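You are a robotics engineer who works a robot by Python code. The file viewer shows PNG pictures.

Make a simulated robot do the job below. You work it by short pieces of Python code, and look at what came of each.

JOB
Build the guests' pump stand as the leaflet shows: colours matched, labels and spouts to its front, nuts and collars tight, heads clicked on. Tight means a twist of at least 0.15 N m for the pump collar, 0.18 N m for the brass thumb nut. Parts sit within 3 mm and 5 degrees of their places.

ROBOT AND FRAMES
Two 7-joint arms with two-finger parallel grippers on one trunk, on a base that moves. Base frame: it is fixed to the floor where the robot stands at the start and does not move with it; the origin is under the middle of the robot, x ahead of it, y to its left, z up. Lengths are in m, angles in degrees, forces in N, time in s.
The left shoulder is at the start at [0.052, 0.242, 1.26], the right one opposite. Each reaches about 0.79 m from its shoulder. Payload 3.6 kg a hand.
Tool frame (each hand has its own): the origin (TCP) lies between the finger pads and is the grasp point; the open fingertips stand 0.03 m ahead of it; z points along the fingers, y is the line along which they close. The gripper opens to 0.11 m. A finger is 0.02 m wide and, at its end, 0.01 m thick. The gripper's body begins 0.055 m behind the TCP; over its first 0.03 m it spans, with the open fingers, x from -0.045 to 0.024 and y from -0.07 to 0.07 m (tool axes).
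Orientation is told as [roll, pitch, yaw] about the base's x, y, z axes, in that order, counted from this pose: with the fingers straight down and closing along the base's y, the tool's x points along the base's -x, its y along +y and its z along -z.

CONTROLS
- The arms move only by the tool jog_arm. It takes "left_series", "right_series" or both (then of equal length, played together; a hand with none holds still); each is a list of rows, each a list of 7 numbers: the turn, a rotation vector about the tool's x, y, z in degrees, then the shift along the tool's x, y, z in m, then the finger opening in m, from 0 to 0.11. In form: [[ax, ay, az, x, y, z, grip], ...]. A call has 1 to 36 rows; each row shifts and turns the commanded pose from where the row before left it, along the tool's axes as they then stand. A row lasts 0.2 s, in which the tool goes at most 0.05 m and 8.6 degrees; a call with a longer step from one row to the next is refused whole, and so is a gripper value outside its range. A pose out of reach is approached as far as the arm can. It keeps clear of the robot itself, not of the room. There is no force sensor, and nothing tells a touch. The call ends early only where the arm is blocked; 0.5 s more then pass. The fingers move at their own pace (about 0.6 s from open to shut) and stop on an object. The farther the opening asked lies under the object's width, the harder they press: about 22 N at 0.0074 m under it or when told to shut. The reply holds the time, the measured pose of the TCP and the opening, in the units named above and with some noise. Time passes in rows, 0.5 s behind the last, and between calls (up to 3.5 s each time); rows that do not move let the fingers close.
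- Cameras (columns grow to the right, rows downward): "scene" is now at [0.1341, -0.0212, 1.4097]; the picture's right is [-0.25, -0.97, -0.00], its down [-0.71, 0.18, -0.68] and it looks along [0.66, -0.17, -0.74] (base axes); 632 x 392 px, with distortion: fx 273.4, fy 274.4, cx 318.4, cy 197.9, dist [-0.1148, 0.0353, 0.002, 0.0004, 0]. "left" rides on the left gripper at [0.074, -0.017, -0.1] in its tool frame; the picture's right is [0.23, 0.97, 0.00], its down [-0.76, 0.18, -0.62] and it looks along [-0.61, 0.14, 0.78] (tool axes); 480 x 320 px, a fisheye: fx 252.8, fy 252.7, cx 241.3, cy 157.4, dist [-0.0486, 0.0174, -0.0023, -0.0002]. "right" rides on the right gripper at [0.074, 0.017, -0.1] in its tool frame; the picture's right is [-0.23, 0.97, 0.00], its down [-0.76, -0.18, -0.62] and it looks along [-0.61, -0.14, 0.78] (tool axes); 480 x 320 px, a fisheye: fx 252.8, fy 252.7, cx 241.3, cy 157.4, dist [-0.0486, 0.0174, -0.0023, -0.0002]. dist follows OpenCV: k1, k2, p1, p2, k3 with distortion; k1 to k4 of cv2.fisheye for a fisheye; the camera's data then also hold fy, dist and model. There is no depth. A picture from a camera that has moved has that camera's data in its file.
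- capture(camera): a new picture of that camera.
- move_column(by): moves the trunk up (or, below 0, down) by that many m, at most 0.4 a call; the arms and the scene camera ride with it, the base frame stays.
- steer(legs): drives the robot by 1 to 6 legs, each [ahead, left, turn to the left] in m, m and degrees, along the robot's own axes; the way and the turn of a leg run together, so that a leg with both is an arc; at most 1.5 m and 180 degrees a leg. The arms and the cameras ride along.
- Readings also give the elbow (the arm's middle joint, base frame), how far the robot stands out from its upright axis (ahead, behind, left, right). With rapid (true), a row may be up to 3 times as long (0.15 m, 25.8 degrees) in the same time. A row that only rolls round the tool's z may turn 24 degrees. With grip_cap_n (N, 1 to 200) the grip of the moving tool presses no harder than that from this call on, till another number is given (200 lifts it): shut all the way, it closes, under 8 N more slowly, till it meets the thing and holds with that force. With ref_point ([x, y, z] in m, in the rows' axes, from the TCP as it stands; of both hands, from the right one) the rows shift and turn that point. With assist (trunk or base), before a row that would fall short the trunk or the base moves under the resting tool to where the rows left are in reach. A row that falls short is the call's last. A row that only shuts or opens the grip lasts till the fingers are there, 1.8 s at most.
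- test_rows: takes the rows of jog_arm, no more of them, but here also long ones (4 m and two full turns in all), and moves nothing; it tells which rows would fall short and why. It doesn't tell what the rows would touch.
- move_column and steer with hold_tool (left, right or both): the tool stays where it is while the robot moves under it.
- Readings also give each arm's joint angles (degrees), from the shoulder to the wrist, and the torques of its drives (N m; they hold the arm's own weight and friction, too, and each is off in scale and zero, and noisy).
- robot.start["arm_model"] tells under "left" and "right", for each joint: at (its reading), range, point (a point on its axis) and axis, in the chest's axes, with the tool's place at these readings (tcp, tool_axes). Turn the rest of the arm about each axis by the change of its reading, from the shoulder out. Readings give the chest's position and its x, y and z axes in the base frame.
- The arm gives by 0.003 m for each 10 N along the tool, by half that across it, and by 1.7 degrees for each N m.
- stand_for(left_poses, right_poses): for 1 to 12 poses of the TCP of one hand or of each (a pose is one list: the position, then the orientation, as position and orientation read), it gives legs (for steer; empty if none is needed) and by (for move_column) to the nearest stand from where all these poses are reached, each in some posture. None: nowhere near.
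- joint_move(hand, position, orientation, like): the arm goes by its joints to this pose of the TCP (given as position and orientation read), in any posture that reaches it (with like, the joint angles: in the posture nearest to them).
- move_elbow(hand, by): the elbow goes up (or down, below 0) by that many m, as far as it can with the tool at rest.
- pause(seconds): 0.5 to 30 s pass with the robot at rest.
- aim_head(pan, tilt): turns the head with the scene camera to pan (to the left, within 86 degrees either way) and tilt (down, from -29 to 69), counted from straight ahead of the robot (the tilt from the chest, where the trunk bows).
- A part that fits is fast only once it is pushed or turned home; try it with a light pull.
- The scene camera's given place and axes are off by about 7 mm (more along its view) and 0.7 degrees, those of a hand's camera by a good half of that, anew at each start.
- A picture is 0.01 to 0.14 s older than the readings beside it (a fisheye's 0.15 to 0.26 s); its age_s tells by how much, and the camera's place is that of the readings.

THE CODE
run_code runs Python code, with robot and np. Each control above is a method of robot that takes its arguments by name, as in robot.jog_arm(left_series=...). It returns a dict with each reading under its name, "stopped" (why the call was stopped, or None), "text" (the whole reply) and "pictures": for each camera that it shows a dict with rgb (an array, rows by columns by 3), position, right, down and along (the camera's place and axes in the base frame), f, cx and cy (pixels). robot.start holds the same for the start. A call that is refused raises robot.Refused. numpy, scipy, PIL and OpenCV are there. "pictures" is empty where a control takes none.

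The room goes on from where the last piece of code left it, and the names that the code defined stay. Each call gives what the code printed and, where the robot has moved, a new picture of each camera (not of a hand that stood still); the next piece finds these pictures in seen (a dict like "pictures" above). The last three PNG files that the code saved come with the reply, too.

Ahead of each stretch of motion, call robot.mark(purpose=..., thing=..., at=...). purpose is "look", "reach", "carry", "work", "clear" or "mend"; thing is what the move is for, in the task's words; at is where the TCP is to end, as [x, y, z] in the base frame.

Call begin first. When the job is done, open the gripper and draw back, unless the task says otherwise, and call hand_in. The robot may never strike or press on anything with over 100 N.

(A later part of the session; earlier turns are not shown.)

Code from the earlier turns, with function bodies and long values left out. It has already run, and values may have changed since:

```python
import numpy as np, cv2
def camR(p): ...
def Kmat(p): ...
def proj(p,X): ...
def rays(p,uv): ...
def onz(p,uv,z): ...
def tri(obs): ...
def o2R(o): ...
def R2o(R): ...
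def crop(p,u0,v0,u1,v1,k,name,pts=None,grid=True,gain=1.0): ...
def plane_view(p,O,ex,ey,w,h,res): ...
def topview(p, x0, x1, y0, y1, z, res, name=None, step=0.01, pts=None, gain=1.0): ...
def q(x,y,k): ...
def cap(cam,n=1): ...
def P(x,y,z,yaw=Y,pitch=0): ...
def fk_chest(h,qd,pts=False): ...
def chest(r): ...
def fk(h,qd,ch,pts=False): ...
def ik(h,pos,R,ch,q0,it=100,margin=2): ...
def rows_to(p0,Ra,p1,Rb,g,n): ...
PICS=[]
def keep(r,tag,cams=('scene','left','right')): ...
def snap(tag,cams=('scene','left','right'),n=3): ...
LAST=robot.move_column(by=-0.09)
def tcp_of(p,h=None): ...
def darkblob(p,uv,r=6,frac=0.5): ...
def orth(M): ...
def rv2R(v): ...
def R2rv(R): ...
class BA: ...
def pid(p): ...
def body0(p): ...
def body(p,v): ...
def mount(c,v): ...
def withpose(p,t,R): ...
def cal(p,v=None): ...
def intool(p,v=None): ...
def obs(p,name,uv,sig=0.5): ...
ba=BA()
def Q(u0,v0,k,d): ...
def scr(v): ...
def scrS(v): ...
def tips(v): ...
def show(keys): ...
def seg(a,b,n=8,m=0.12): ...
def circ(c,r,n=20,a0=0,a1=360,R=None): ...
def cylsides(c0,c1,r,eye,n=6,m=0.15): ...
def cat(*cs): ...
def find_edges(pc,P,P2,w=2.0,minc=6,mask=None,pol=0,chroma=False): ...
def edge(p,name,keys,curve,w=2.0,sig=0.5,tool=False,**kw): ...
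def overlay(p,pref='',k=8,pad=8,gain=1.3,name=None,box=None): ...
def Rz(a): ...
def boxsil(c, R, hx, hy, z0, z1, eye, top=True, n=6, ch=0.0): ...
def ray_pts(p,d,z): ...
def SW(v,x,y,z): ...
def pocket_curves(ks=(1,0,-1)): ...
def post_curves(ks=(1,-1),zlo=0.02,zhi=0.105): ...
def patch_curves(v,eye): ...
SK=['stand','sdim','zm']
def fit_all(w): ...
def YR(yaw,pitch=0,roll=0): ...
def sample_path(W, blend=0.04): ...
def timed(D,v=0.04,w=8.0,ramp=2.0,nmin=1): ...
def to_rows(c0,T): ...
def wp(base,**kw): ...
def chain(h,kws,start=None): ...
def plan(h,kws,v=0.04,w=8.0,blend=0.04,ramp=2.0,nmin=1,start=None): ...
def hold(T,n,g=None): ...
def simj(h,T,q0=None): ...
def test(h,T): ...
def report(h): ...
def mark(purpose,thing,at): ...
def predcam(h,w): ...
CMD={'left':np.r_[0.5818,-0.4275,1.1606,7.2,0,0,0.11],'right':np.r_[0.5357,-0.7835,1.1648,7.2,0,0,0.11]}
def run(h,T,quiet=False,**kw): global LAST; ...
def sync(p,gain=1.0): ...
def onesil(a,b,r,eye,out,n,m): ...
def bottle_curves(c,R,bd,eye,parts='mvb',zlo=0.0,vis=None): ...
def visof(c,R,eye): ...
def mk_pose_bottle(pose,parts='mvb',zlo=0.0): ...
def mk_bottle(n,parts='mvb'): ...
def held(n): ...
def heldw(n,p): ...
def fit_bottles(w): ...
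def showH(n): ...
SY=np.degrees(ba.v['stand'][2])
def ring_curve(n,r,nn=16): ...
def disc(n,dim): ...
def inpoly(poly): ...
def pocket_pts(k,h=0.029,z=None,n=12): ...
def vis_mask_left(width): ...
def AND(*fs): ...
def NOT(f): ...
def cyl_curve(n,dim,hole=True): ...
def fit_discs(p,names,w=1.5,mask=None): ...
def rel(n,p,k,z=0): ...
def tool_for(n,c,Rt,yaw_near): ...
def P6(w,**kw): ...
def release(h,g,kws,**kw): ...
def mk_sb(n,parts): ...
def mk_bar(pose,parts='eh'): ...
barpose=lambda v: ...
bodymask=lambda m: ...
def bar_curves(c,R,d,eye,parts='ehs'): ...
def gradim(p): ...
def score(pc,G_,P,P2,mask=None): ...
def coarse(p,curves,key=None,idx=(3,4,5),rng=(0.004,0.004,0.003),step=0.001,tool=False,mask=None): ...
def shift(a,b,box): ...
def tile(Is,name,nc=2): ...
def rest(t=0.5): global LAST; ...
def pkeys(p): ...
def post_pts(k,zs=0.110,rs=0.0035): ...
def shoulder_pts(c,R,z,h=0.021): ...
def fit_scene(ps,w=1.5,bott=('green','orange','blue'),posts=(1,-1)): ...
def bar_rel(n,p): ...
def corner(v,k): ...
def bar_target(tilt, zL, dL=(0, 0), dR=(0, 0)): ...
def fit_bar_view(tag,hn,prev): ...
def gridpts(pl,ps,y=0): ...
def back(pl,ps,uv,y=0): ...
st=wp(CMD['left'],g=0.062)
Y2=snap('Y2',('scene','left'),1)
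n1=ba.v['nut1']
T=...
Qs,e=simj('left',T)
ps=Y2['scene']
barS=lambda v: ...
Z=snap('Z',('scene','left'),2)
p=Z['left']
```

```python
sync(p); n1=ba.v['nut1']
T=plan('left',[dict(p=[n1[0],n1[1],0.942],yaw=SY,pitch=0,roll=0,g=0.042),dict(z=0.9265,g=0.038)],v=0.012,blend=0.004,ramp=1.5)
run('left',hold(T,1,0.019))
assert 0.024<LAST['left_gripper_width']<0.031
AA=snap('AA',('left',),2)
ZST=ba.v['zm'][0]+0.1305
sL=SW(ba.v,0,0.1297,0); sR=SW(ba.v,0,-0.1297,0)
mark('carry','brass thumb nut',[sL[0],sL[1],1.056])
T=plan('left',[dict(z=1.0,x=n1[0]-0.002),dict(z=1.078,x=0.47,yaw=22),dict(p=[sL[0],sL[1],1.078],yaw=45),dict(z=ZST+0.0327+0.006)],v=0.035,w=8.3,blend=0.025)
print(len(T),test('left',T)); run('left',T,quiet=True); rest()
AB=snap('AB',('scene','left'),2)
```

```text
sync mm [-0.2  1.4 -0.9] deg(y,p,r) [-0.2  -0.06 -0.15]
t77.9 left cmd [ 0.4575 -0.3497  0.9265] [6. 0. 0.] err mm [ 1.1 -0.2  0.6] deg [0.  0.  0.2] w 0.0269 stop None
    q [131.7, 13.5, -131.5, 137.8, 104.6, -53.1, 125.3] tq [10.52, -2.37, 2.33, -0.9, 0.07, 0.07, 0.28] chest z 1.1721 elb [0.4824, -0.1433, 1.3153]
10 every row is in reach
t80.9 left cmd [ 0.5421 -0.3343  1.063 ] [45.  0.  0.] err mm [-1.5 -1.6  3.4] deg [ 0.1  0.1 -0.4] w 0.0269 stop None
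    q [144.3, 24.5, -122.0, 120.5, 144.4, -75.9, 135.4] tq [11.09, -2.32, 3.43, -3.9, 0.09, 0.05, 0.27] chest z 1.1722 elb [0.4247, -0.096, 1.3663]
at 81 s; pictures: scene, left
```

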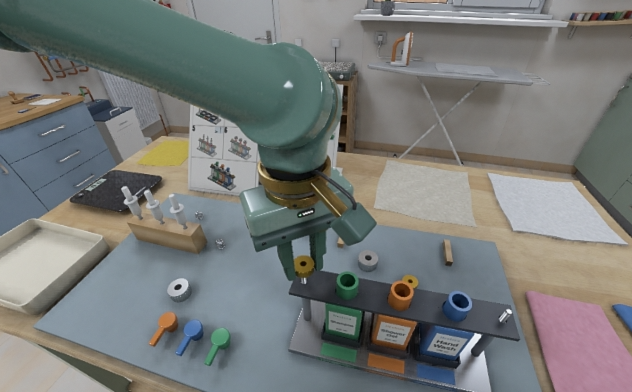

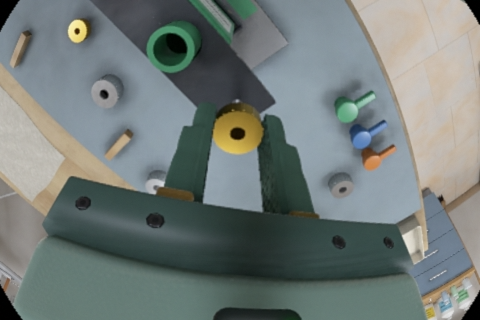

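```python
p=AB['left']; ps=AB['scene']
HPn=np.r_[np.radians([0.3,1.0,0.01]),0.003,0.0003,0.003]
def held_disc(n,dim,pose=None,hole=True,near=False):
    def f(v,eye):
        c,R=(pose or held(n))(v); o=[circ(c,v[dim][0],24,R=R)]
        if hole: o.append(circ(c,v[dim][1],10,R=R))
        return cat(*o)
    return f
ba.add('ndim2',[0.014,0.0043],0.001)
ba.add('H/nut1',[0,0,0,0,0,0.0175],HPn)
pg=AA['left']
ba.term('AA/ontable',['H/nut1','nut1']+pkeys(pg),lambda v:(heldw('H/nut1',pg)(v)[0][2:]-v['nut1'][2])/0.0003)
coarse(p,[held_disc('H/nut1','ndim2')],key='H/nut1',idx=(3,5),rng=(0.003,0.002),step=0.0005,tool=True)
ba.add('Ngreen',ba.v['Sgreen'][:2],0.002);ba.add('Norange',ba.v['Sorange'][:2],0.002);ba.add('Nblue',ba.v['Sblue'][:2],0.002)
def mouth(n,parts='mo'):
    def f(v,eye):
        c=np.r_[v['N'+n],v['zm']+v['sdim'][3]+v['bdim'][2]]; o=[]
        if 'm' in parts: o.append(circ(c,v['bdim'][3],16))
        if 'o' in parts: o.append(circ(c,v['bdim'][4],20))
        return cat(*o)
    return f
MK=['zm','sdim','bdim']
def fit_scene2(ps,w=1.5,mask=None,mouths=('green','orange','blue')):
    edge(ps,'spatch',SK+['patch'],patch_curves,w,chroma=True,mask=mask); edge(ps,'spost',SK,post_curves((1,-1),0.02,0.07),w,mask=mask)
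    edge(ps,'bar',['barS','pdim'],mk_bar(barS,'e'),w,mask=mask)
    for n in mouths: edge(ps,'m'+n,['N'+n]+MK,mouth(n,'m'),w,mask=mask)
vm=vis_mask_left(0.027)
coarse(p,[cyl_curve('nut2','ndim'),cyl_curve('col2','cdim'),cyl_curve('col1','cdim'),mouth('green')],rng=(0.002,0.002,0.002))
for w in(1.8,1.2):
    for pp in(p,pg): edge(pp,'hnut',['H/nut1','ndim2'],held_disc('H/nut1','ndim2'),w,tool=True)
    fit_discs(pg,['col1'],w); edge(pg,'spatch',SK+['patch'],patch_curves,w,chroma=True,mask=AND(vm,lambda m:m[:,1]<150))
    fit_discs(p,['col1','col2','nut2'],w); edge(p,'mgreen',['Ngreen']+MK,mouth('green'),w); edge(p,'bar',['barS','pdim'],mk_bar(barS,'e'),w,mask=AND(vm,lambda m:m[:,1]<112))
    fit_scene2(ps,w,mask=NOT(inpoly([(240,150),(380,150),(380,245),(325,272),(290,285),(240,250)])))
    edge(ps,'hnut',['H/nut1','ndim2']+pkeys(p),held_disc('H/nut1','ndim2',heldw('H/nut1',p)),w)
    ba.solve(2)
ba.bad(1.8); showH('H/nut1'); show(['n/AB:left','ndim2','Ngreen','Norange','Nblue','barS','stand'])
rel('H/nut1',p,0.1297,0.1305+0.0157)
stud=lambda k:np.vstack([circ(SW(ba.v,0,k*0.1297,0.1128),0.004,12)[0],cylsides(SW(ba.v,0,k*0.1297,0.113),SW(ba.v,0,k*0.1297,0.13),0.004,cal(p)['position'])[0]])
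tile([overlay(p,'',6,box=(130,0,300,170),gain=1.5),crop(p,205,85,270,160,13,None,pts=proj(cal(p),stud(1)),gain=1.5),overlay(ps,'',16,box=(280,245,335,300),gain=1.5)],'a.png')
```

```text
coarse H/nut1 [0.  0.5]
coarse n/AB:left [-1.  0.  1.]
  bad start:left/baseFL [-3.2  0.5]
  bad start:right/postL [0.4 3. ]
  bad C:left/postR [-2.4  0.9]
  bad tie/Sorange [-2.]
H/nut1 deg [ 0.04 -0.44  0.  ] mm [ 0.56  0.12 17.44] +- [0.28 0.63 0.01] [0.3  0.1  0.69]
n/AB:left [0.0256 0.0205 0.0247] [-0.5037 -0.3359 -0.0098] +- [0.06 0.07 0.05] [0.3 0.3 0.3]
ndim2 [0.014  0.0042] [0.1 0.1]
Ngreen [ 0.5482 -0.3938] [0.2 0.2]
Norange [ 0.5562 -0.4627] [0.4 0.3]
Nblue [ 0.5628 -0.5331] [0.4 0.3]
barS [ 0.556  -0.4626  1.0062 -0.001   0.0096  0.0975] [0.3 0.3 0.7 2.4 6.8 1.8]
stand [ 0.5556 -0.4632  0.1042] [0.2 0.2 0.8]
offset mm (world) [-1.54 -1.89  8.23] tilt deg [ 0.44 -0.25] yaw 44.74
at 81 s; pictures: a.png
```

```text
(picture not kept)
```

```python
ba.drop(lambda n:n=='tie/Sorange')
sync(p)
def Rup(n,yaw): # upright target with the same heading as the hand
    return Rz(np.radians(yaw))
tg=tool_for('H/nut1',SW(ba.v,0,0.1297,0.1305+0.0157+0.0012),Rup('H/nut1',45),45); print(tg)
tg[4:6]*=0.3
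T=plan('left',[P6(tg+[0,0,0.003,0,0,0]),P6(tg)],v=0.003,ramp=1,blend=0.001); run('left',T,quiet=True); rest()
def view_nut(tag,hn,k,discs,mouths,smask,width=0.027,free=False,scene=True,newH=None):
    X=snap(tag,('scene','left'),2); p=X['left']; ps=X['scene']; vm=vis_mask_left(width)
    if newH: ba.add(hn,ba.v[newH],np.r_[np.radians([1,2,0.01]),0.003,0.001,0.004])
    pc=cal(p); inn=lambda X_:(lambda uv:5<uv[0]<475 and 5<uv[1]<200 and vm(uv[None])[0])(proj(pc,X_)[0])
    ds=[d for d in discs if inn(ba.v[d])]; ms=[m for m in mouths if inn(np.r_[ba.v['N'+m],1.03])]
    nm=NOT(inpoly([(205,95),(270,95),(270,160),(205,160)]))
    coarse(p,[cyl_curve(d,'cdim' if d[0]=='c' else 'ndim') for d in ds]+[mouth(m) for m in ms]+[mk_bar(barS,'e')],rng=(0.002,0.002,0.002),mask=vm)
    if newH: coarse(p,[held_disc(hn,'ndim2')],key=hn,idx=(3,4,5),rng=(0.002,0.001,0.003),step=0.0005,tool=True)
    for w in(1.6,1.2):
        edge(p,'hnut',[hn,'ndim2'],held_disc(hn,'ndim2'),w,tool=True)
        fit_discs(p,ds,w,mask=vm)
        for m in ms: edge(p,'m'+m,['N'+m]+MK,mouth(m),w,mask=vm)
        edge(p,'bar',['barS','pdim'],mk_bar(barS,'e'),w,mask=AND(vm,nm))
        if scene:
            fit_scene2(ps,w,mask=smask); edge(ps,'hnut',[hn,'ndim2']+pkeys(p),held_disc(hn,'ndim2',heldw(hn,p)),w)
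        ba.solve(3,free=['n/'+pid(p),'n/'+pid(ps),hn] if (newH or free) else ['n/'+pid(p),'n/'+pid(ps)])
    print('used',ds,ms); show(['n/'+pid(p)]); showH(hn); rel(hn,p,k*0.1297,0.1305+0.0157)
    u=proj(cal(ps),heldw(hn,p)(ba.v)[0])[0]
    tile([overlay(p,'',5,box=(140,0,330,170),gain=1.5),overlay(ps,'',14,box=(int(u[0]-30),int(u[1]-25),int(u[0]+30),int(u[1]+35)),gain=1.5)],'a.png')
    return X
smL=NOT(inpoly([(225,150),(390,150),(390,250),(325,280),(285,290),(225,260)]))
AC=view_nut('AC','H/nut1',1,['col1','col2','col3','nut2'],['green'],smL)
```

```text
sync mm [-1.  -1.6  2.7] deg(y,p,r) [-0.26 -0.05  0.1 ]
[ 0.5427 -0.3338  1.0587 44.9998  0.437  -0.0414]
t82.3 left cmd [ 0.5427 -0.3338  1.0587] [45.   0.1 -0. ] err mm [ 0.4 -0.1 -1.6] deg [ 0.2 -0.   0.2] w 0.0269 stop None
    q [143.4, 24.4, -122.7, 120.6, 142.8, -74.8, 135.7] tq [12.06, -2.26, 3.22, -3.52, 0.12, 0.01, 0.27] chest z 1.1722 elb [0.4251, -0.0952, 1.361]
coarse n/AC:left [ 0. -1.  0.]
used ['col1', 'col2', 'nut2'] ['green']
n/AC:left [-0.0284  0.0047  0.0295] [-0.4273 -0.6187  0.1874] +- [0.04 0.04 0.04] [0.1 0.1 0.2]
Traceback (most recent call last):
  File "code68", line 30, in <module>
    AC=view_nut('AC','H/nut1',1,['col1','col2','col3','nut2'],['green'],smL)
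  File "code68", line 25, in view_nut
    print('used',ds,ms); show(['n/'+pid(p)]); showH(hn); rel(hn,p,k*0.1297,0.1305+0.0157)
                                              ~~~~~^^^^
  File "code27", line 54, in showH
    def showH(n): print(n,'deg',np.degrees(ba.v[n][:3]).round(2),'mm',(ba.v[n][3:]*1000).round(2),'+-',np.degrees(ba.sd[n][:3]).round(2),(ba.sd[n][3:]*1000).round(2))
                                                                                                                  ~~~~~^^^
KeyError: 'H/nut1'
at 82 s; pictures: scene, left
```

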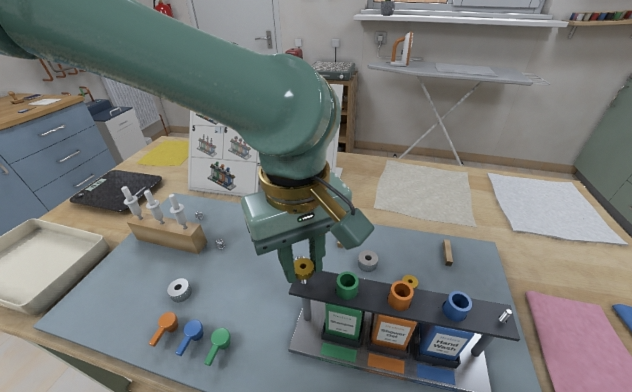

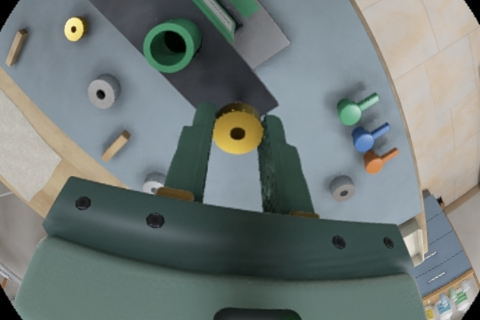

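```python
def showH(n): print(n,'deg',np.degrees(ba.v[n][:3]).round(2),'mm',(ba.v[n][3:]*1000).round(2))
AC={x['cam']:x for x in PICS if x['tag']=='AC'}; p=AC['left']; ps=AC['scene']
rel('H/nut1',p,0.1297,0.1305+0.0157)
tile([overlay(p,'',5,box=(140,0,330,170),gain=1.5),overlay(ps,'',14,box=(275,240,335,300),gain=1.5)],'a.png')
```

```text
offset mm (world) [ 0.46 -0.24  0.1 ] tilt deg [ 0.42 -0.19] yaw 45.26
at 82 s; pictures: a.png
```

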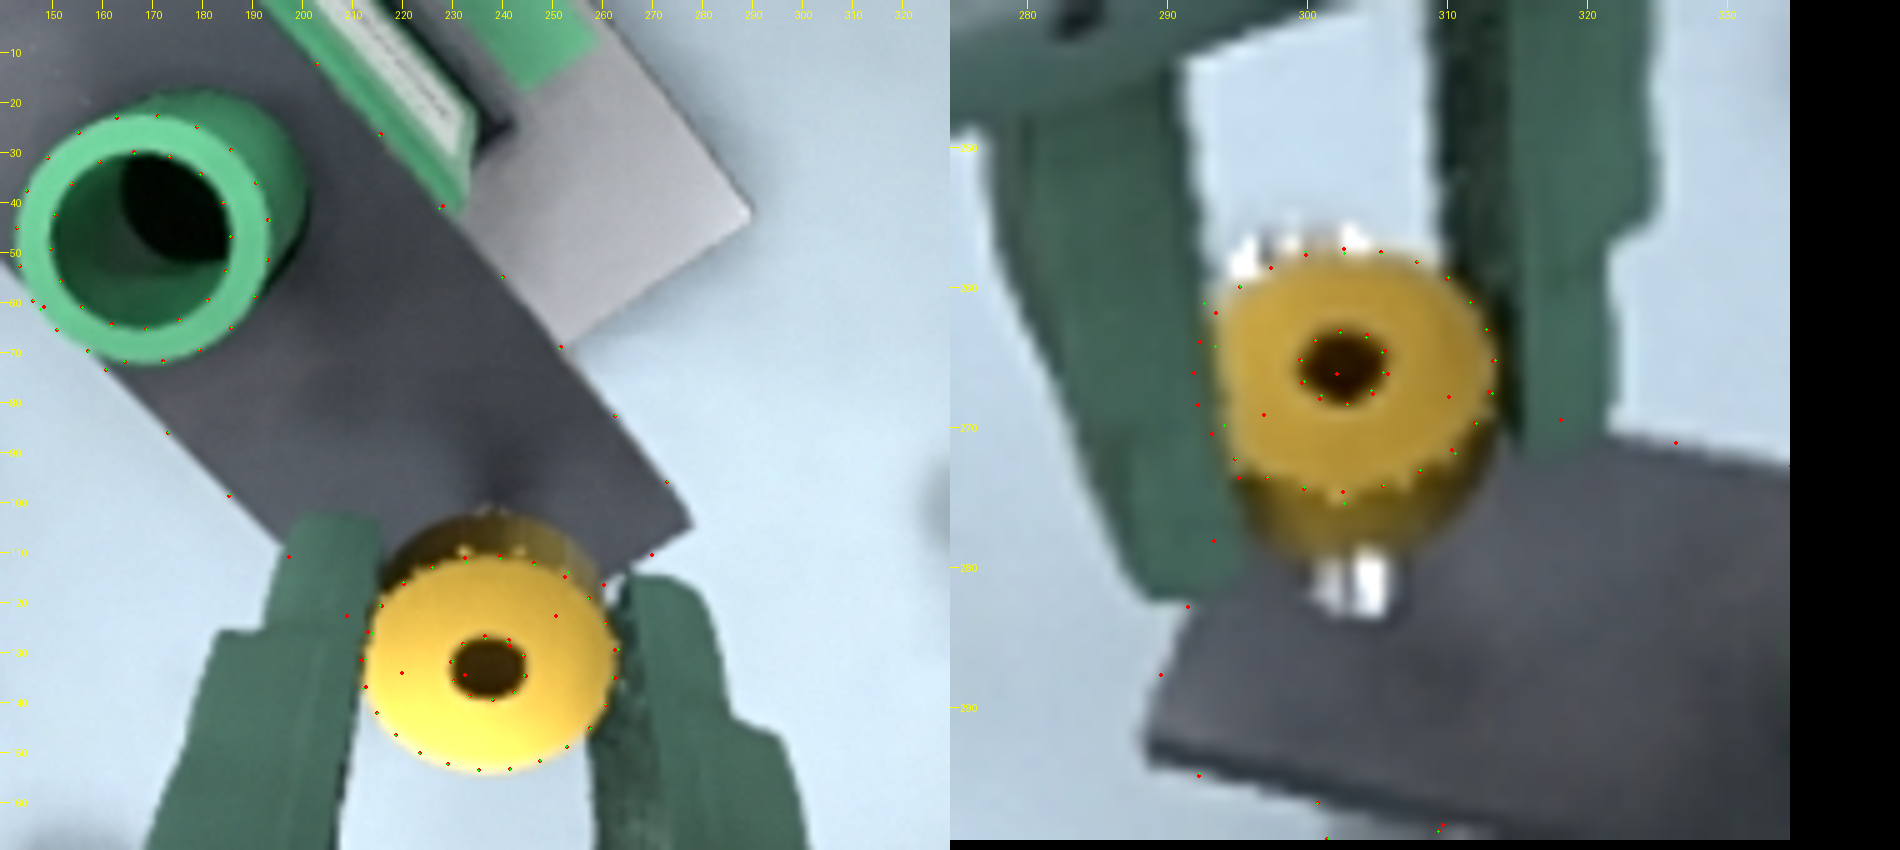

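```python
sync(p)
T=plan('left',[dict(d=[-0.0003,0.0002,-0.004],pitch=0,roll=0)],v=0.002,ramp=1); run('left',T,quiet=True); rest()
AD=view_nut('AD','H/nut1b',1,['col1','col2','col3','nut2'],['green'],smL,newH='H/nut1')
```

```text
sync mm [ 0.4 -0.4 -1.1] deg(y,p,r) [ 0.26 -0.12  0.13]
t83.8 left cmd [ 0.5428 -0.334   1.0536] [45.3  0.   0. ] err mm [1.  1.1 1. ] deg [-0.   0.1 -0.1] w 0.0269 stop None
    q [142.9, 24.6, -123.0, 120.9, 142.1, -74.4, 135.7] tq [11.42, -2.34, 2.86, -4.08, -0.21, -0.29, 0.24] chest z 1.1722 elb [0.4313, -0.0948, 1.3619]
coarse n/AD:left [-1.  0.  0.]
coarse H/nut1b [-0.5  0.   0.5]
used ['col1', 'col2', 'nut2'] ['green']
n/AD:left [-0.0011 -0.0074  0.0357] [-0.9289 -0.3965 -0.0004] +- [0.04 0.04 0.04] [0.1 0.1 0.2]
H/nut1b deg [-0.42 -0.33 -0.  ] mm [ 0.66  0.08 17.12]
offset mm (world) [ 0.4   0.56 -2.96] tilt deg [-0.07 -0.41] yaw 45.25
at 84 s; pictures: scene, left, a.png
```

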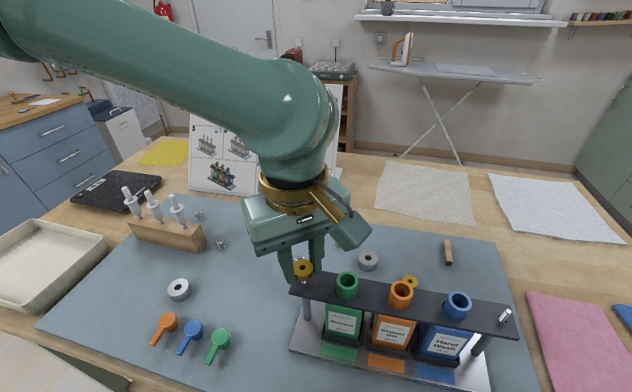

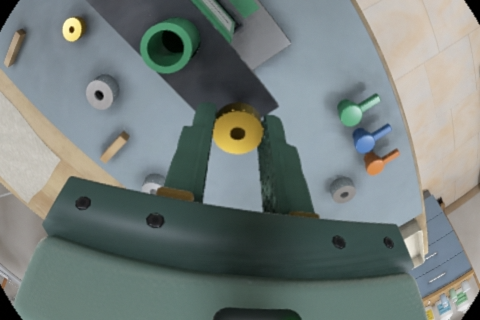

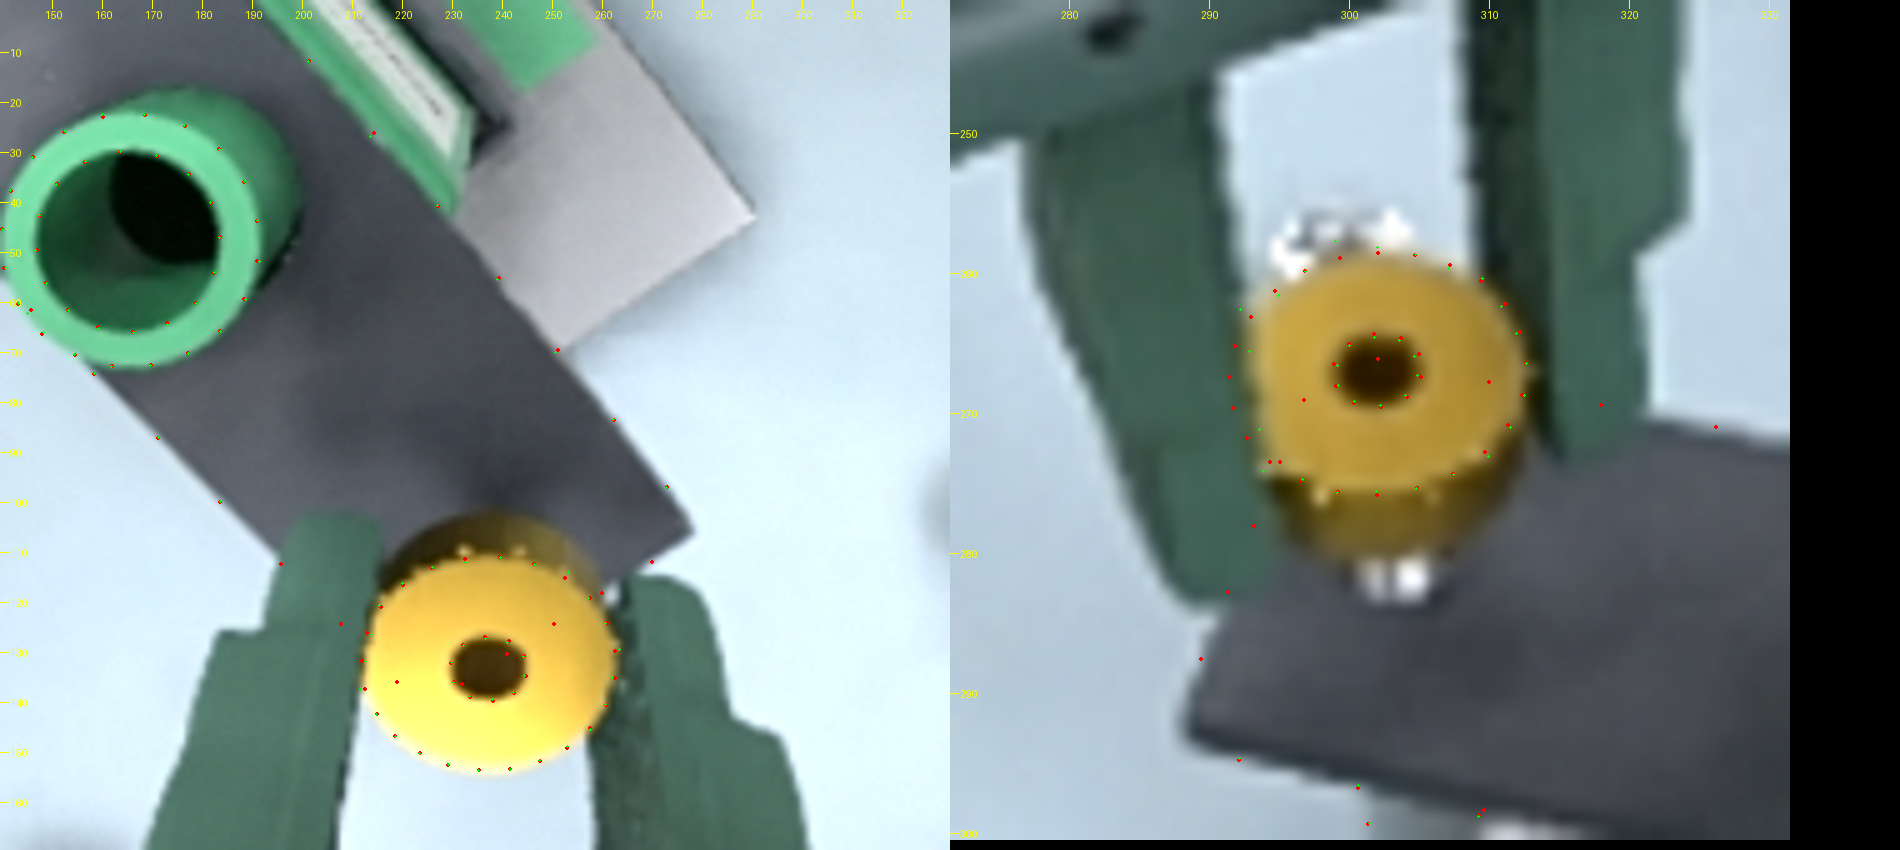

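```python
T=plan('left',[dict(d=[-0.0003,-0.0003,-0.005])],v=0.002,ramp=1); run('left',T,quiet=True); rest()
AE=view_nut('AE','H/nut1c',1,['col1','col2','col3','nut2'],['green'],smL,newH='H/nut1b')
```

```text
t85.4 left cmd [ 0.5425 -0.3343  1.0486] [45.3  0.   0. ] err mm [1.1 0.5 0.1] deg [ 0.1  0.1 -0.1] w 0.0269 stop None
    q [142.3, 24.2, -123.3, 121.0, 141.0, -73.6, 136.0] tq [11.82, -2.68, 3.29, -4.12, -0.16, 0.07, 0.26] chest z 1.1722 elb [0.4304, -0.0941, 1.3574]
coarse n/AE:left [-1.  0.  0.]
coarse H/nut1c [0. 0. 0.]
used ['col1', 'col2', 'nut2'] ['green']
n/AE:left [-0.0274 -0.0254 -0.0725] [-0.8417 -0.2168 -0.2019] +- [0.03 0.04 0.03] [0.1 0.1 0.2]
H/nut1c deg [-0.46 -0.46 -0.  ] mm [ 0.56  0.08 17.25]
offset mm (world) [ 0.74  0.28 -9.08] tilt deg [ 0.11 -0.54] yaw 45.23
at 85 s; pictures: scene, left, a.png
```

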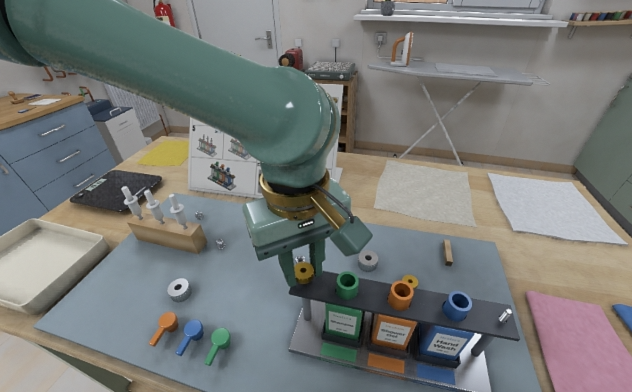

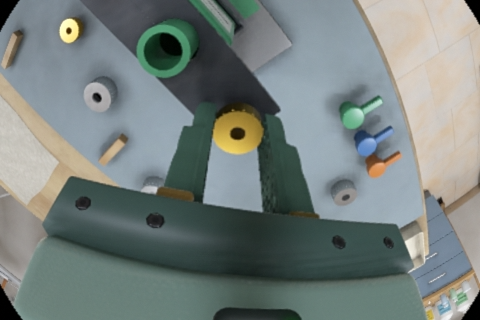

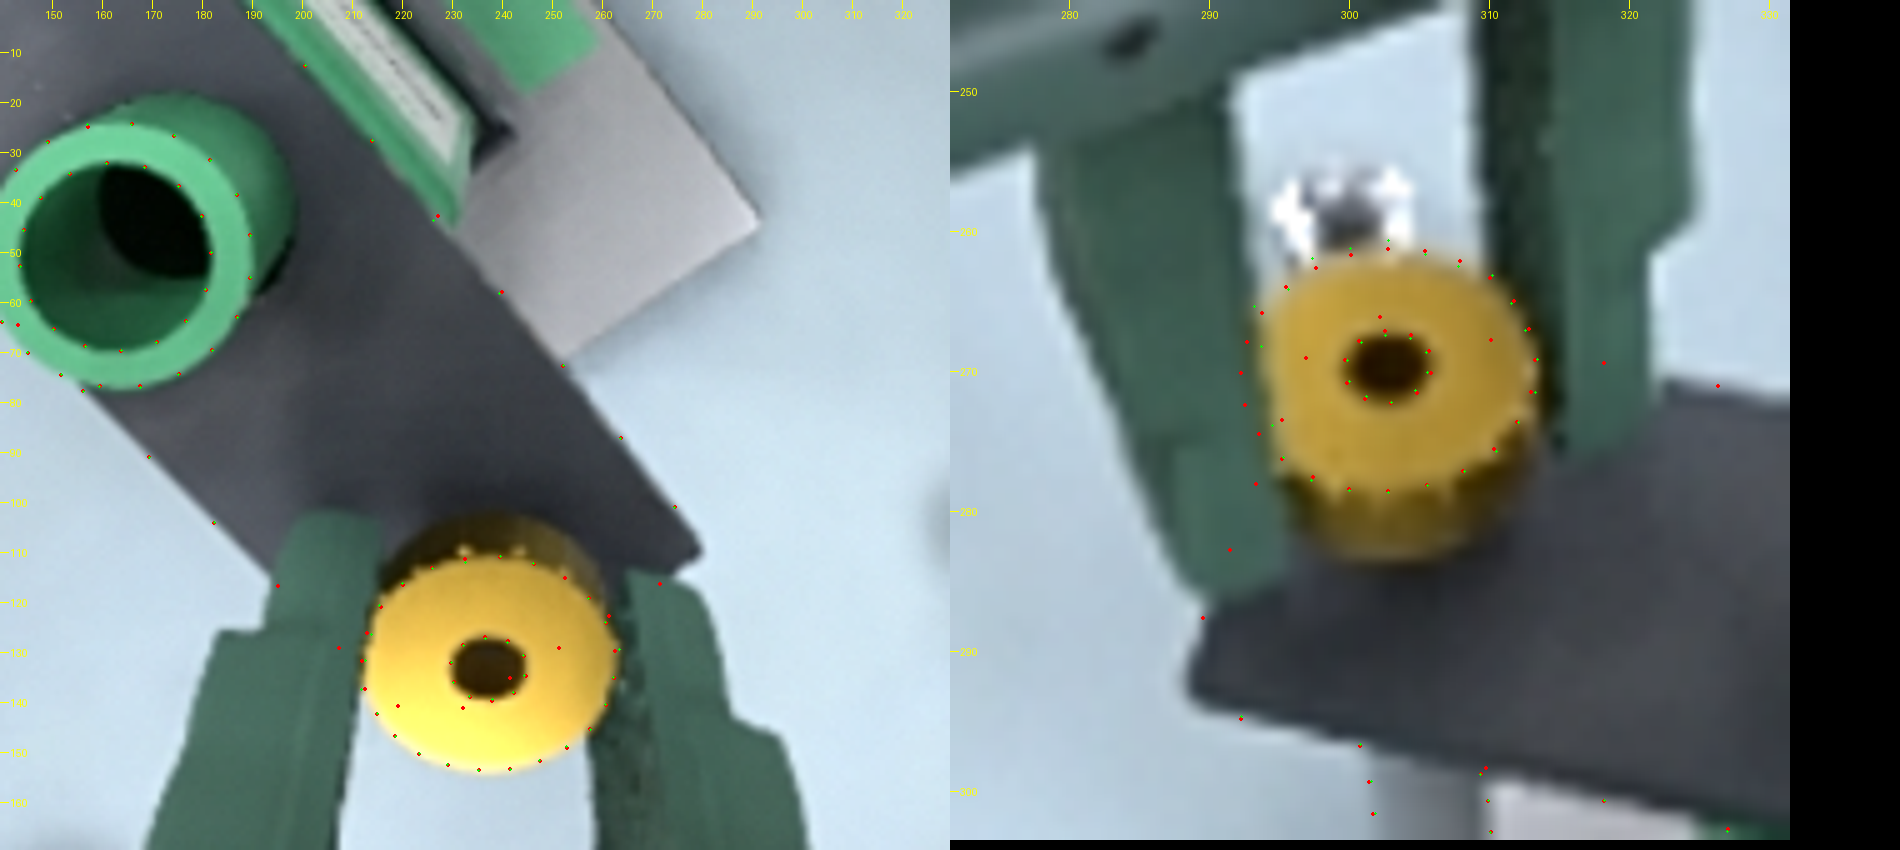

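```python
T=plan('left',[dict(d=[-0.0005,-0.0002,-0.006])],v=0.002,ramp=1); run('left',T,quiet=True); rest()
AF=view_nut('AF','H/nut1d',1,['col1','col2','col3','nut2'],['green'],smL,newH='H/nut1c')
```

```text
t87.3 left cmd [ 0.542  -0.3345  1.0426] [45.3  0.   0. ] err mm [0.3 0.9 2.7] deg [-0.4  0.1 -0.1] w 0.0268 stop None
    q [141.9, 24.5, -123.4, 121.4, 140.0, -72.9, 136.1] tq [8.3, -3.53, 1.77, -2.78, 0.0, 0.38, 0.29] chest z 1.1728 elb [0.4323, -0.0918, 1.3577]
coarse n/AF:left [ 0. -1.  0.]
coarse H/nut1d [0.  0.  0.5]
used ['col1', 'col2', 'nut2'] ['green']
n/AF:left [ 0.0661 -0.1425 -0.022 ] [-0.1005 -0.5545 -0.1765] +- [0.03 0.04 0.03] [0.1 0.1 0.2]
H/nut1d deg [ 0.06 -0.44 -0.  ] mm [ 0.66  0.09 17.47]
offset mm (world) [  0.11   0.13 -12.21] tilt deg [ 0.07 -0.4 ] yaw 45.19
at 87 s; pictures: scene, a.png
```

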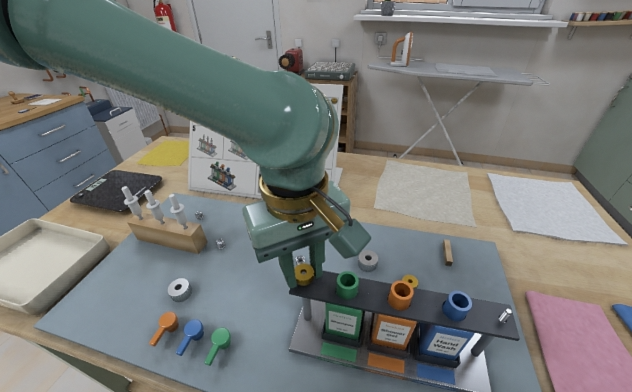

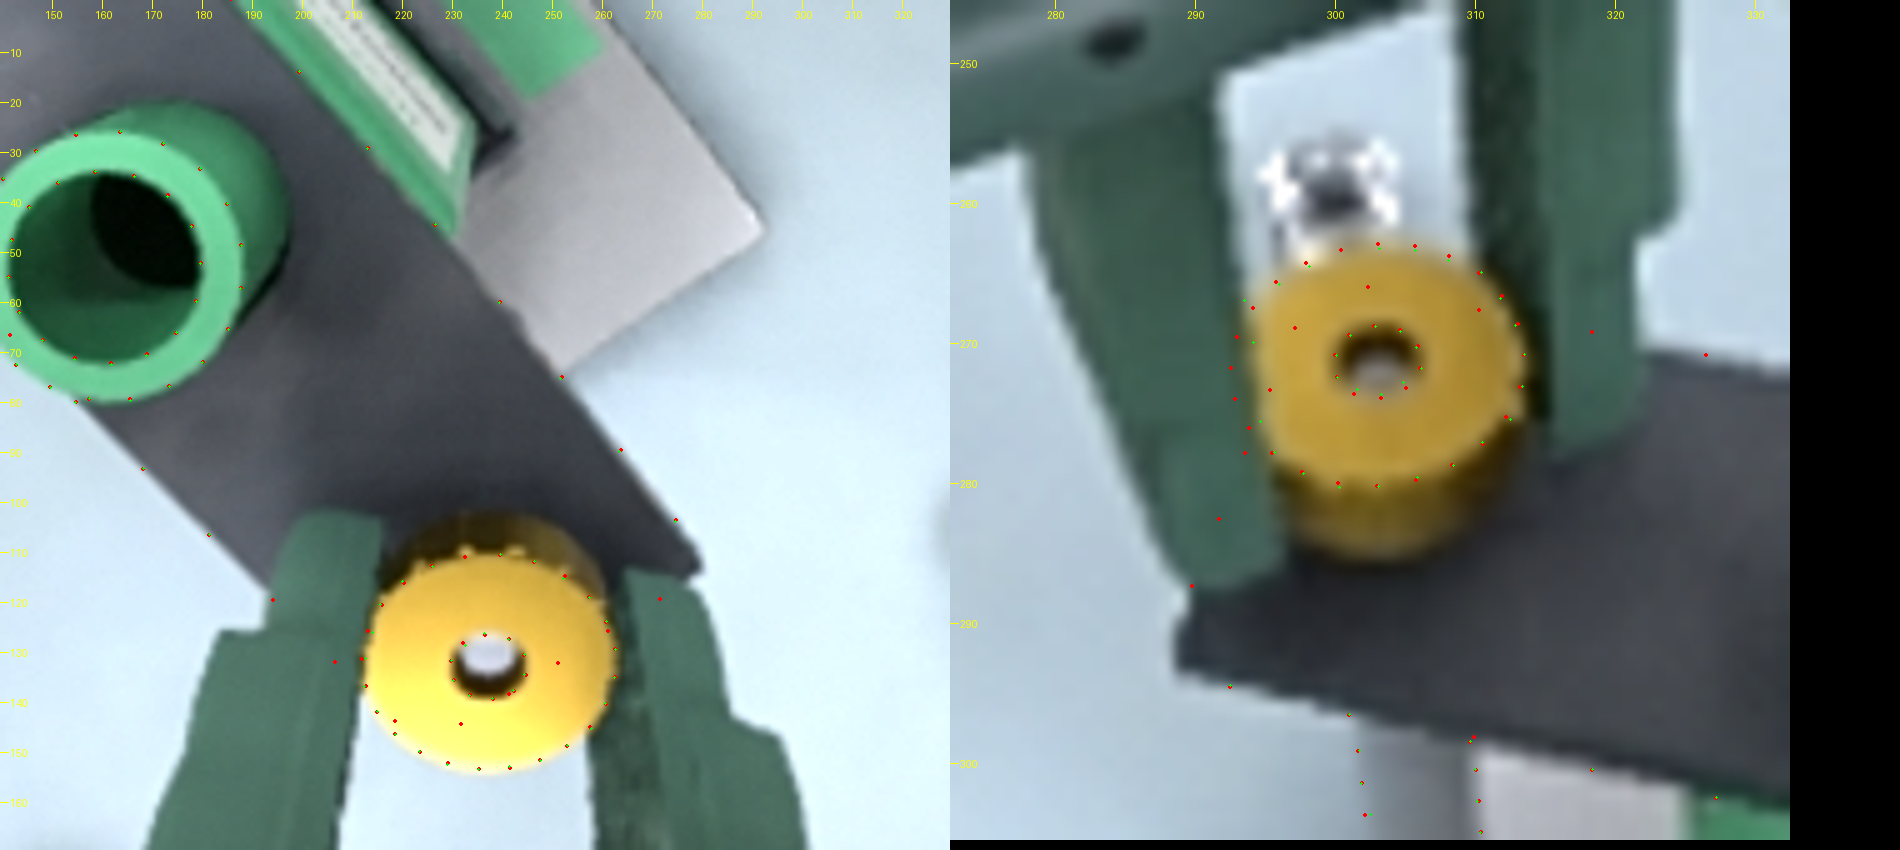

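```python
def roll_steps(total,wmax=23.5):
    n=int(np.ceil(abs(total)/wmax+0.8)); sp=np.ones(n)
    if n>=3: sp[0]=sp[-1]=0.55
    st=sp/sp.sum()*total
    while np.abs(st).max()>24: n+=1; sp=np.ones(n); sp[0]=sp[-1]=0.55; st=sp/sp.sum()*total
    return st
def roll_rows(total,g): return [[0,0,float(a),0,0,0,float(g)] for a in roll_steps(total)]
def apply_rows(c,rows,ref=None):
    c=np.array(c,float); t=c[:3].copy(); R=YR(*c[3:6]); yaw=c[3]; r=np.zeros(3) if ref is None else np.array(ref)
    for w in rows:
        q_=t+R@r+R@np.array(w[3:6]); R=R@rv2R(np.radians(w[:3])); t=q_-R@r
        o=R2o(R); yaw+=(o[2]-yaw+180)%360-180
    return np.r_[t,yaw,o[1],o[0],rows[-1][6]]
def run_rows(h,rows,ref=None,quiet=False,**kw):
    global LAST
    if ref is not None: kw['ref_point']=[float(x) for x in ref]
    LAST=robot.jog_arm(**{h+'_series':rows},**kw); CMD[h]=apply_rows(CMD[h],rows,ref)
    extra=[l for l in LAST['text'].split('\n') if not l.startswith(('time','left_','right_','trunk travel','robot x','stands out','chest','head pan','left joints allow','right joints allow'))]
    if extra: print('  !!',extra)
    if not quiet or extra: report(h)
    if LAST['stopped'] or any('short' in l for l in extra): raise RuntimeError('move ended early')
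ref=ba.v['H/nut1d'][3:].copy()
rows=[[0,0,0,0,0,0,0.0247]]+roll_rows(290,0.0247)
print(robot.test_rows(left_series=rows,ref_point=list(map(float,ref)))['text'],[l for l in LAST['text'].split('\n') if 'allow' in l])
mark('work','brass thumb nut',CMD['left'])
run_rows('left',rows,ref)
rest()
AG=view_nut('AG','H/nut1e',1,['col1','col2','col3','nut2'],['green','orange'],NOT(inpoly([(215,150),(400,150),(400,260),(335,300),(270,300),(215,270)])),newH='H/nut1d')
```

```text
every row is in reach []
t90.7 left cmd [ 0.5413 -0.3343  1.0426] [-244.7    0.     0. ] err mm [1.6 1.1 0.6] deg [-0.2 -0.2  0.1] w 0.0268 stop None
    q [92.9, 30.2, -70.2, 122.0, 144.7, -135.7, -109.3] tq [11.37, -2.89, 3.64, -0.58, -0.04, -0.26, 0.23] chest z 1.171 elb [0.4848, -0.06, 1.1472]
t91.2 left cmd [ 0.5413 -0.3343  1.0426] [-244.7    0.     0. ] err mm [1.6 1.1 0.6] deg [-0.2 -0.2  0. ] w 0.0268 stop None
    q [92.9, 30.2, -70.2, 122.0, 144.7, -135.7, -109.4] tq [11.93, -1.94, 3.51, -0.39, 0.08, -0.17, 0.24] chest z 1.171 elb [0.4848, -0.06, 1.1472]
coarse n/AG:left [ 0. -1.  1.]
coarse H/nut1e [ 0.5  0.  -2.5]
used ['col3'] ['green']
n/AG:left [ 0.0375 -0.1273  0.0004] [-0.1961 -0.7136  0.1139] +- [0.08 0.07 0.05] [0.1 0.1 0.2]
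H/nut1e deg [-0.59 -0.07 -0.  ] mm [ 1.7  -0.24 13.98]
offset mm (world) [  1.17  -0.88 -10.75] tilt deg [ 0.11 -0.9 ] yaw 115.39
at 91 s; pictures: scene, left, a.png
```

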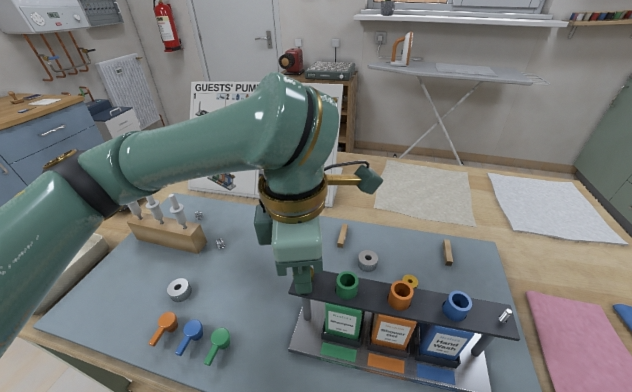

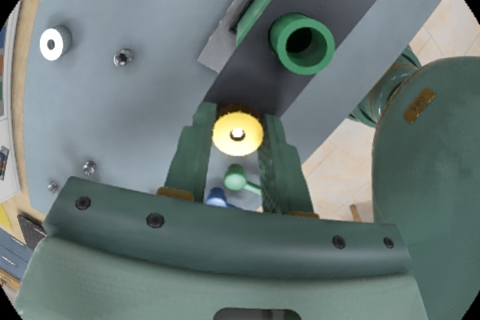

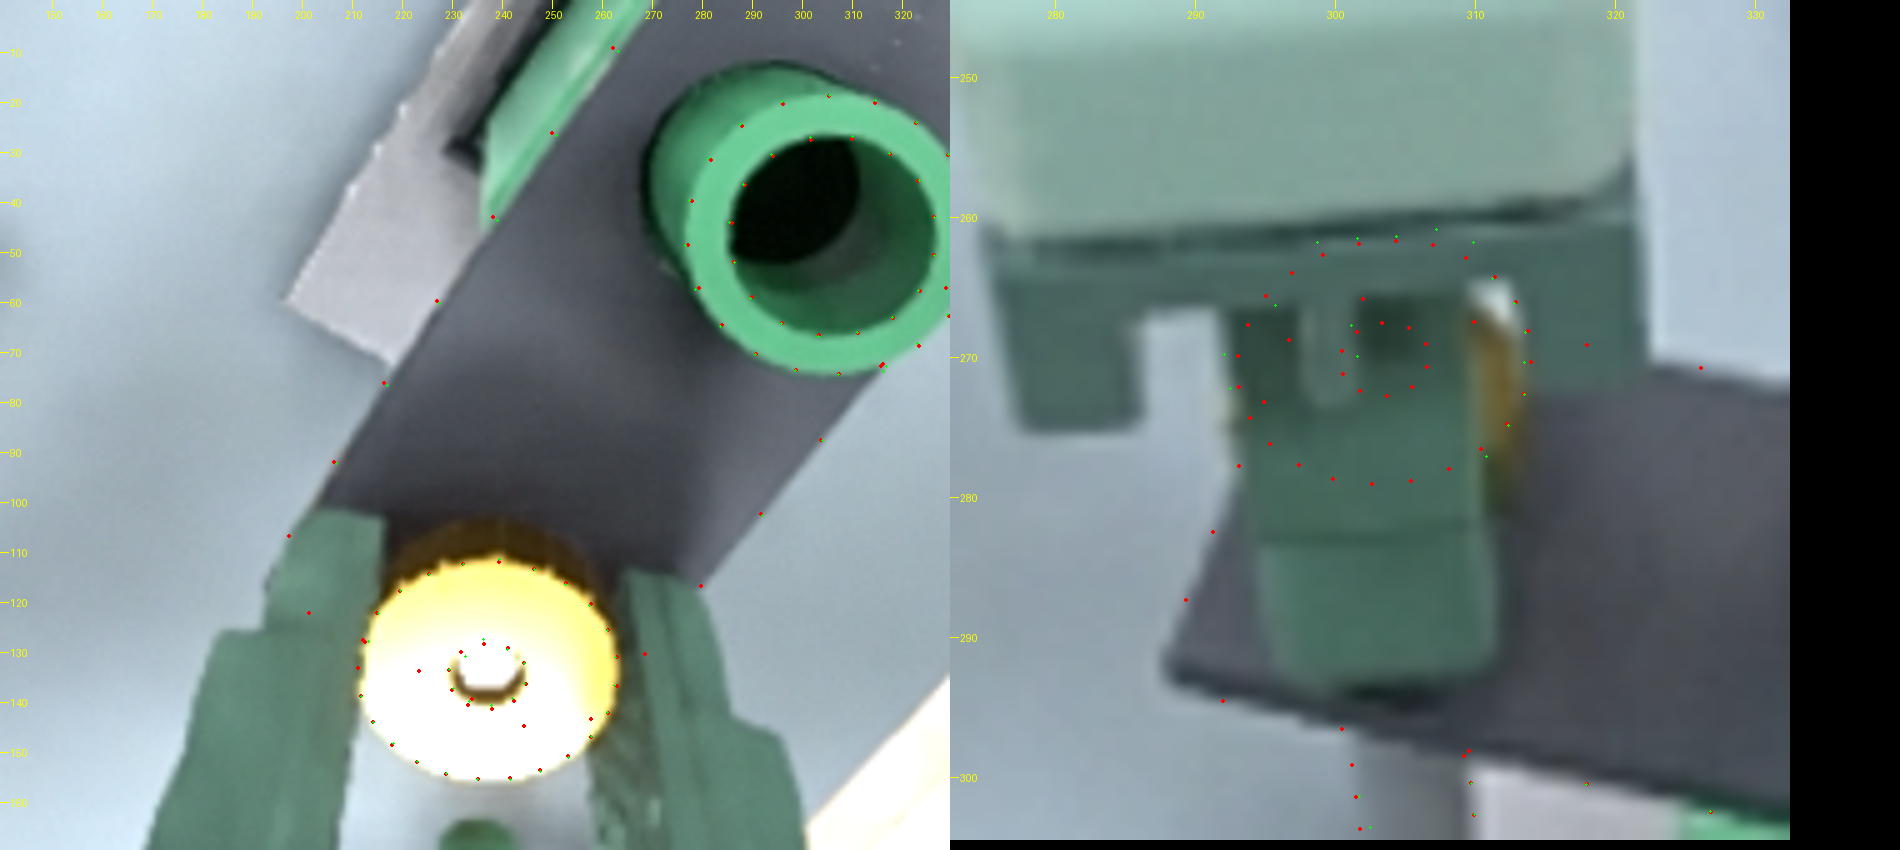

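```python
ba.drop(lambda n:n in('AG:scene/hnut','AG:left/hnut'))
def nut_z(p,k,z0,ds=('col1','col2','col3','nut2'),ms=('green','orange','blue'),width=0.027,do_pose=True,hole=True):
    vm=vis_mask_left(width); key='Z/'+p['tag']; pkeys(p)
    pc=cal(p); inn=lambda X_:(lambda uv:5<uv[0]<475 and 5<uv[1]<200 and vm(uv[None])[0])(proj(pc,X_)[0])
    ds=[d for d in ds if inn(ba.v[d])]; ms=[m for m in ms if inn(np.r_[ba.v['N'+m],1.03])]
    nm=NOT(inpoly([(205,95),(270,95),(270,160),(205,160)]))
    ba.add(key,[0,0,z0],np.array([0.0002,0.0002,0.004]),reset=True)
    cv_=lambda v,eye:circ(np.r_[SW(v,0,k*0.1297,0)[:2]+v[key][:2],v[key][2]],0.014,28)
    if do_pose: coarse(p,[cyl_curve(d,'cdim' if d[0]=='c' else 'ndim') for d in ds]+[mouth(m) for m in ms]+[mk_bar(barS,'e')],rng=(0.002,0.002,0.003),mask=vm)
    coarse(p,[cv_],key=key,idx=(2,),rng=(0.003,),step=0.0005)
    for w in(1.5,1.1):
        fit_discs(p,ds,w,mask=vm)
        for m in ms: edge(p,'m'+m,['N'+m]+MK,mouth(m),w,mask=vm)
        edge(p,'bar',['barS','pdim'],mk_bar(barS,'e'),w,mask=AND(vm,nm))
        edge(p,'wnut',[key],cv_,w)
        ba.solve(3,free=['n/'+pid(p),key])
    t,R=body(p,ba.v); c=np.r_[SW(ba.v,0,k*0.1297,0)[:2]+ba.v[key][:2],ba.v[key][2]]
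    print(p['tag'],ds,ms,'nut top z',ba.v[key].round(5),'gap to bar mm',round((ba.v[key][2]-0.0157-ba.v['barS'][2])*1000,2),'nut in tool mm',(R.T@(c-t)*1000).round(2),'tcp',t.round(4)); return ba.v[key][2]
nut_z(AF['left'],1,1.0278,do_pose=False); nut_z(AG['left'],1,1.0268)
tile([crop(x['left'],215,112,260,157,20,None) for x in(AF,AG)],'a.png')
```

```text
coarse Z/AF [0.5]
AF ['col1', 'col2', 'nut2'] ['green'] nut top z [0.0001 0.     1.0281] gap to bar mm 6.24 nut in tool mm [ 0.76  0.07 17.2 ] tcp [ 0.5427 -0.3336  1.0453]
coarse n/AG:left [0. 0. 0.]
coarse Z/AG [0.5]
AG ['col3'] ['green'] nut top z [ 0.0002 -0.0001  1.0272] gap to bar mm 5.34 nut in tool mm [ 0.61  0.11 15.61] tcp [ 0.542  -0.3336  1.0428]
at 91 s; pictures: a.png
```

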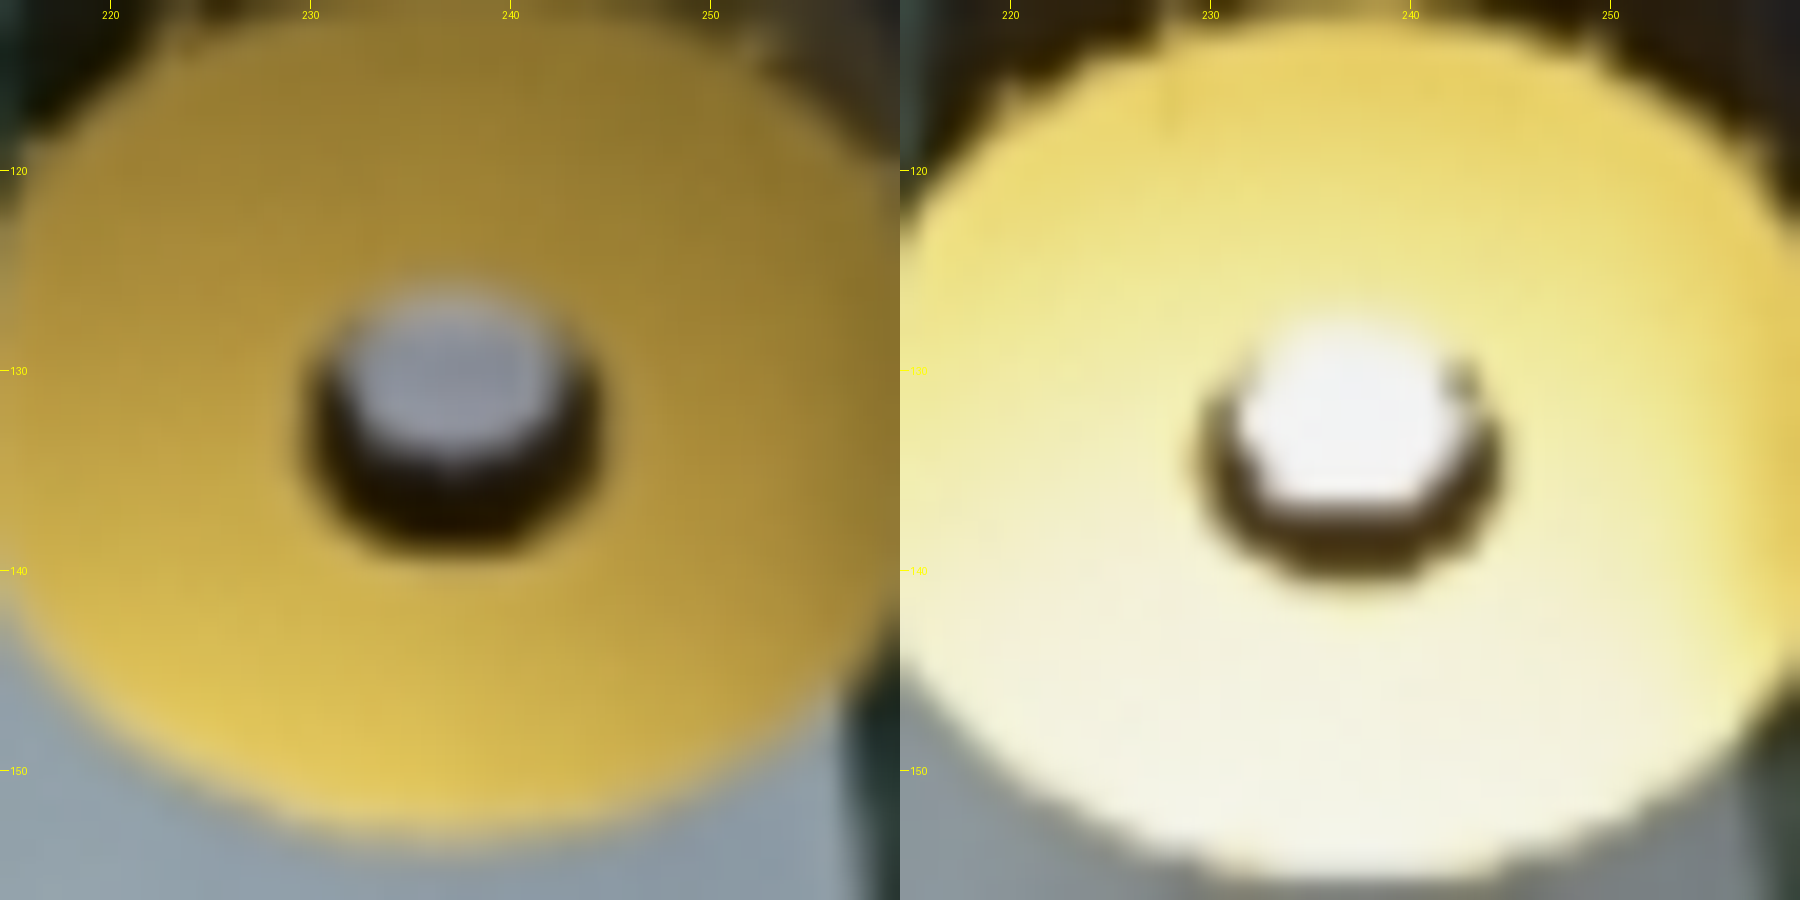

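```python
ba.drop(lambda n:n.startswith('AG:scene'))
rows=[[0,0,0,0,0,0,0.038]]+roll_rows(-262,0.038)
run_rows('left',rows,quiet=True); rest()
AH=snap('AH',('scene','left'),2); p=AH['left']
nut_z(p,1,1.027,width=0.038); print(R2o(body(p,ba.v)[1]))
overlay(p,'',5,name='a.png',box=(100,0,400,200),gain=1.3)
```

```text
t95.0 left cmd [ 0.5413 -0.3343  1.0426] [17.3  0.   0. ] err mm [ 0.5  0.7 -1.3] deg [0. 0. 0.] w 0.0378 stop None
    q [141.0, 24.4, -123.2, 121.7, 139.0, -72.9, 109.2] tq [11.11, -2.51, 3.49, -3.0, 0.08, 0.04, 0.25] chest z 1.1729 elb [0.4341, -0.0934, 1.3557]
coarse n/AH:left [ 0. -1.  0.]
coarse Z/AH [0.]
AH ['col1', 'col2', 'nut2'] ['green', 'orange'] nut top z [ 0.0001 -0.      1.027 ] gap to bar mm 5.15 nut in tool mm [-0.47 -0.13 14.5 ] tcp [ 0.5417 -0.3343  1.0415]
[-0.0262  0.0201 17.4275]
at 95 s; pictures: scene, left, a.png
```

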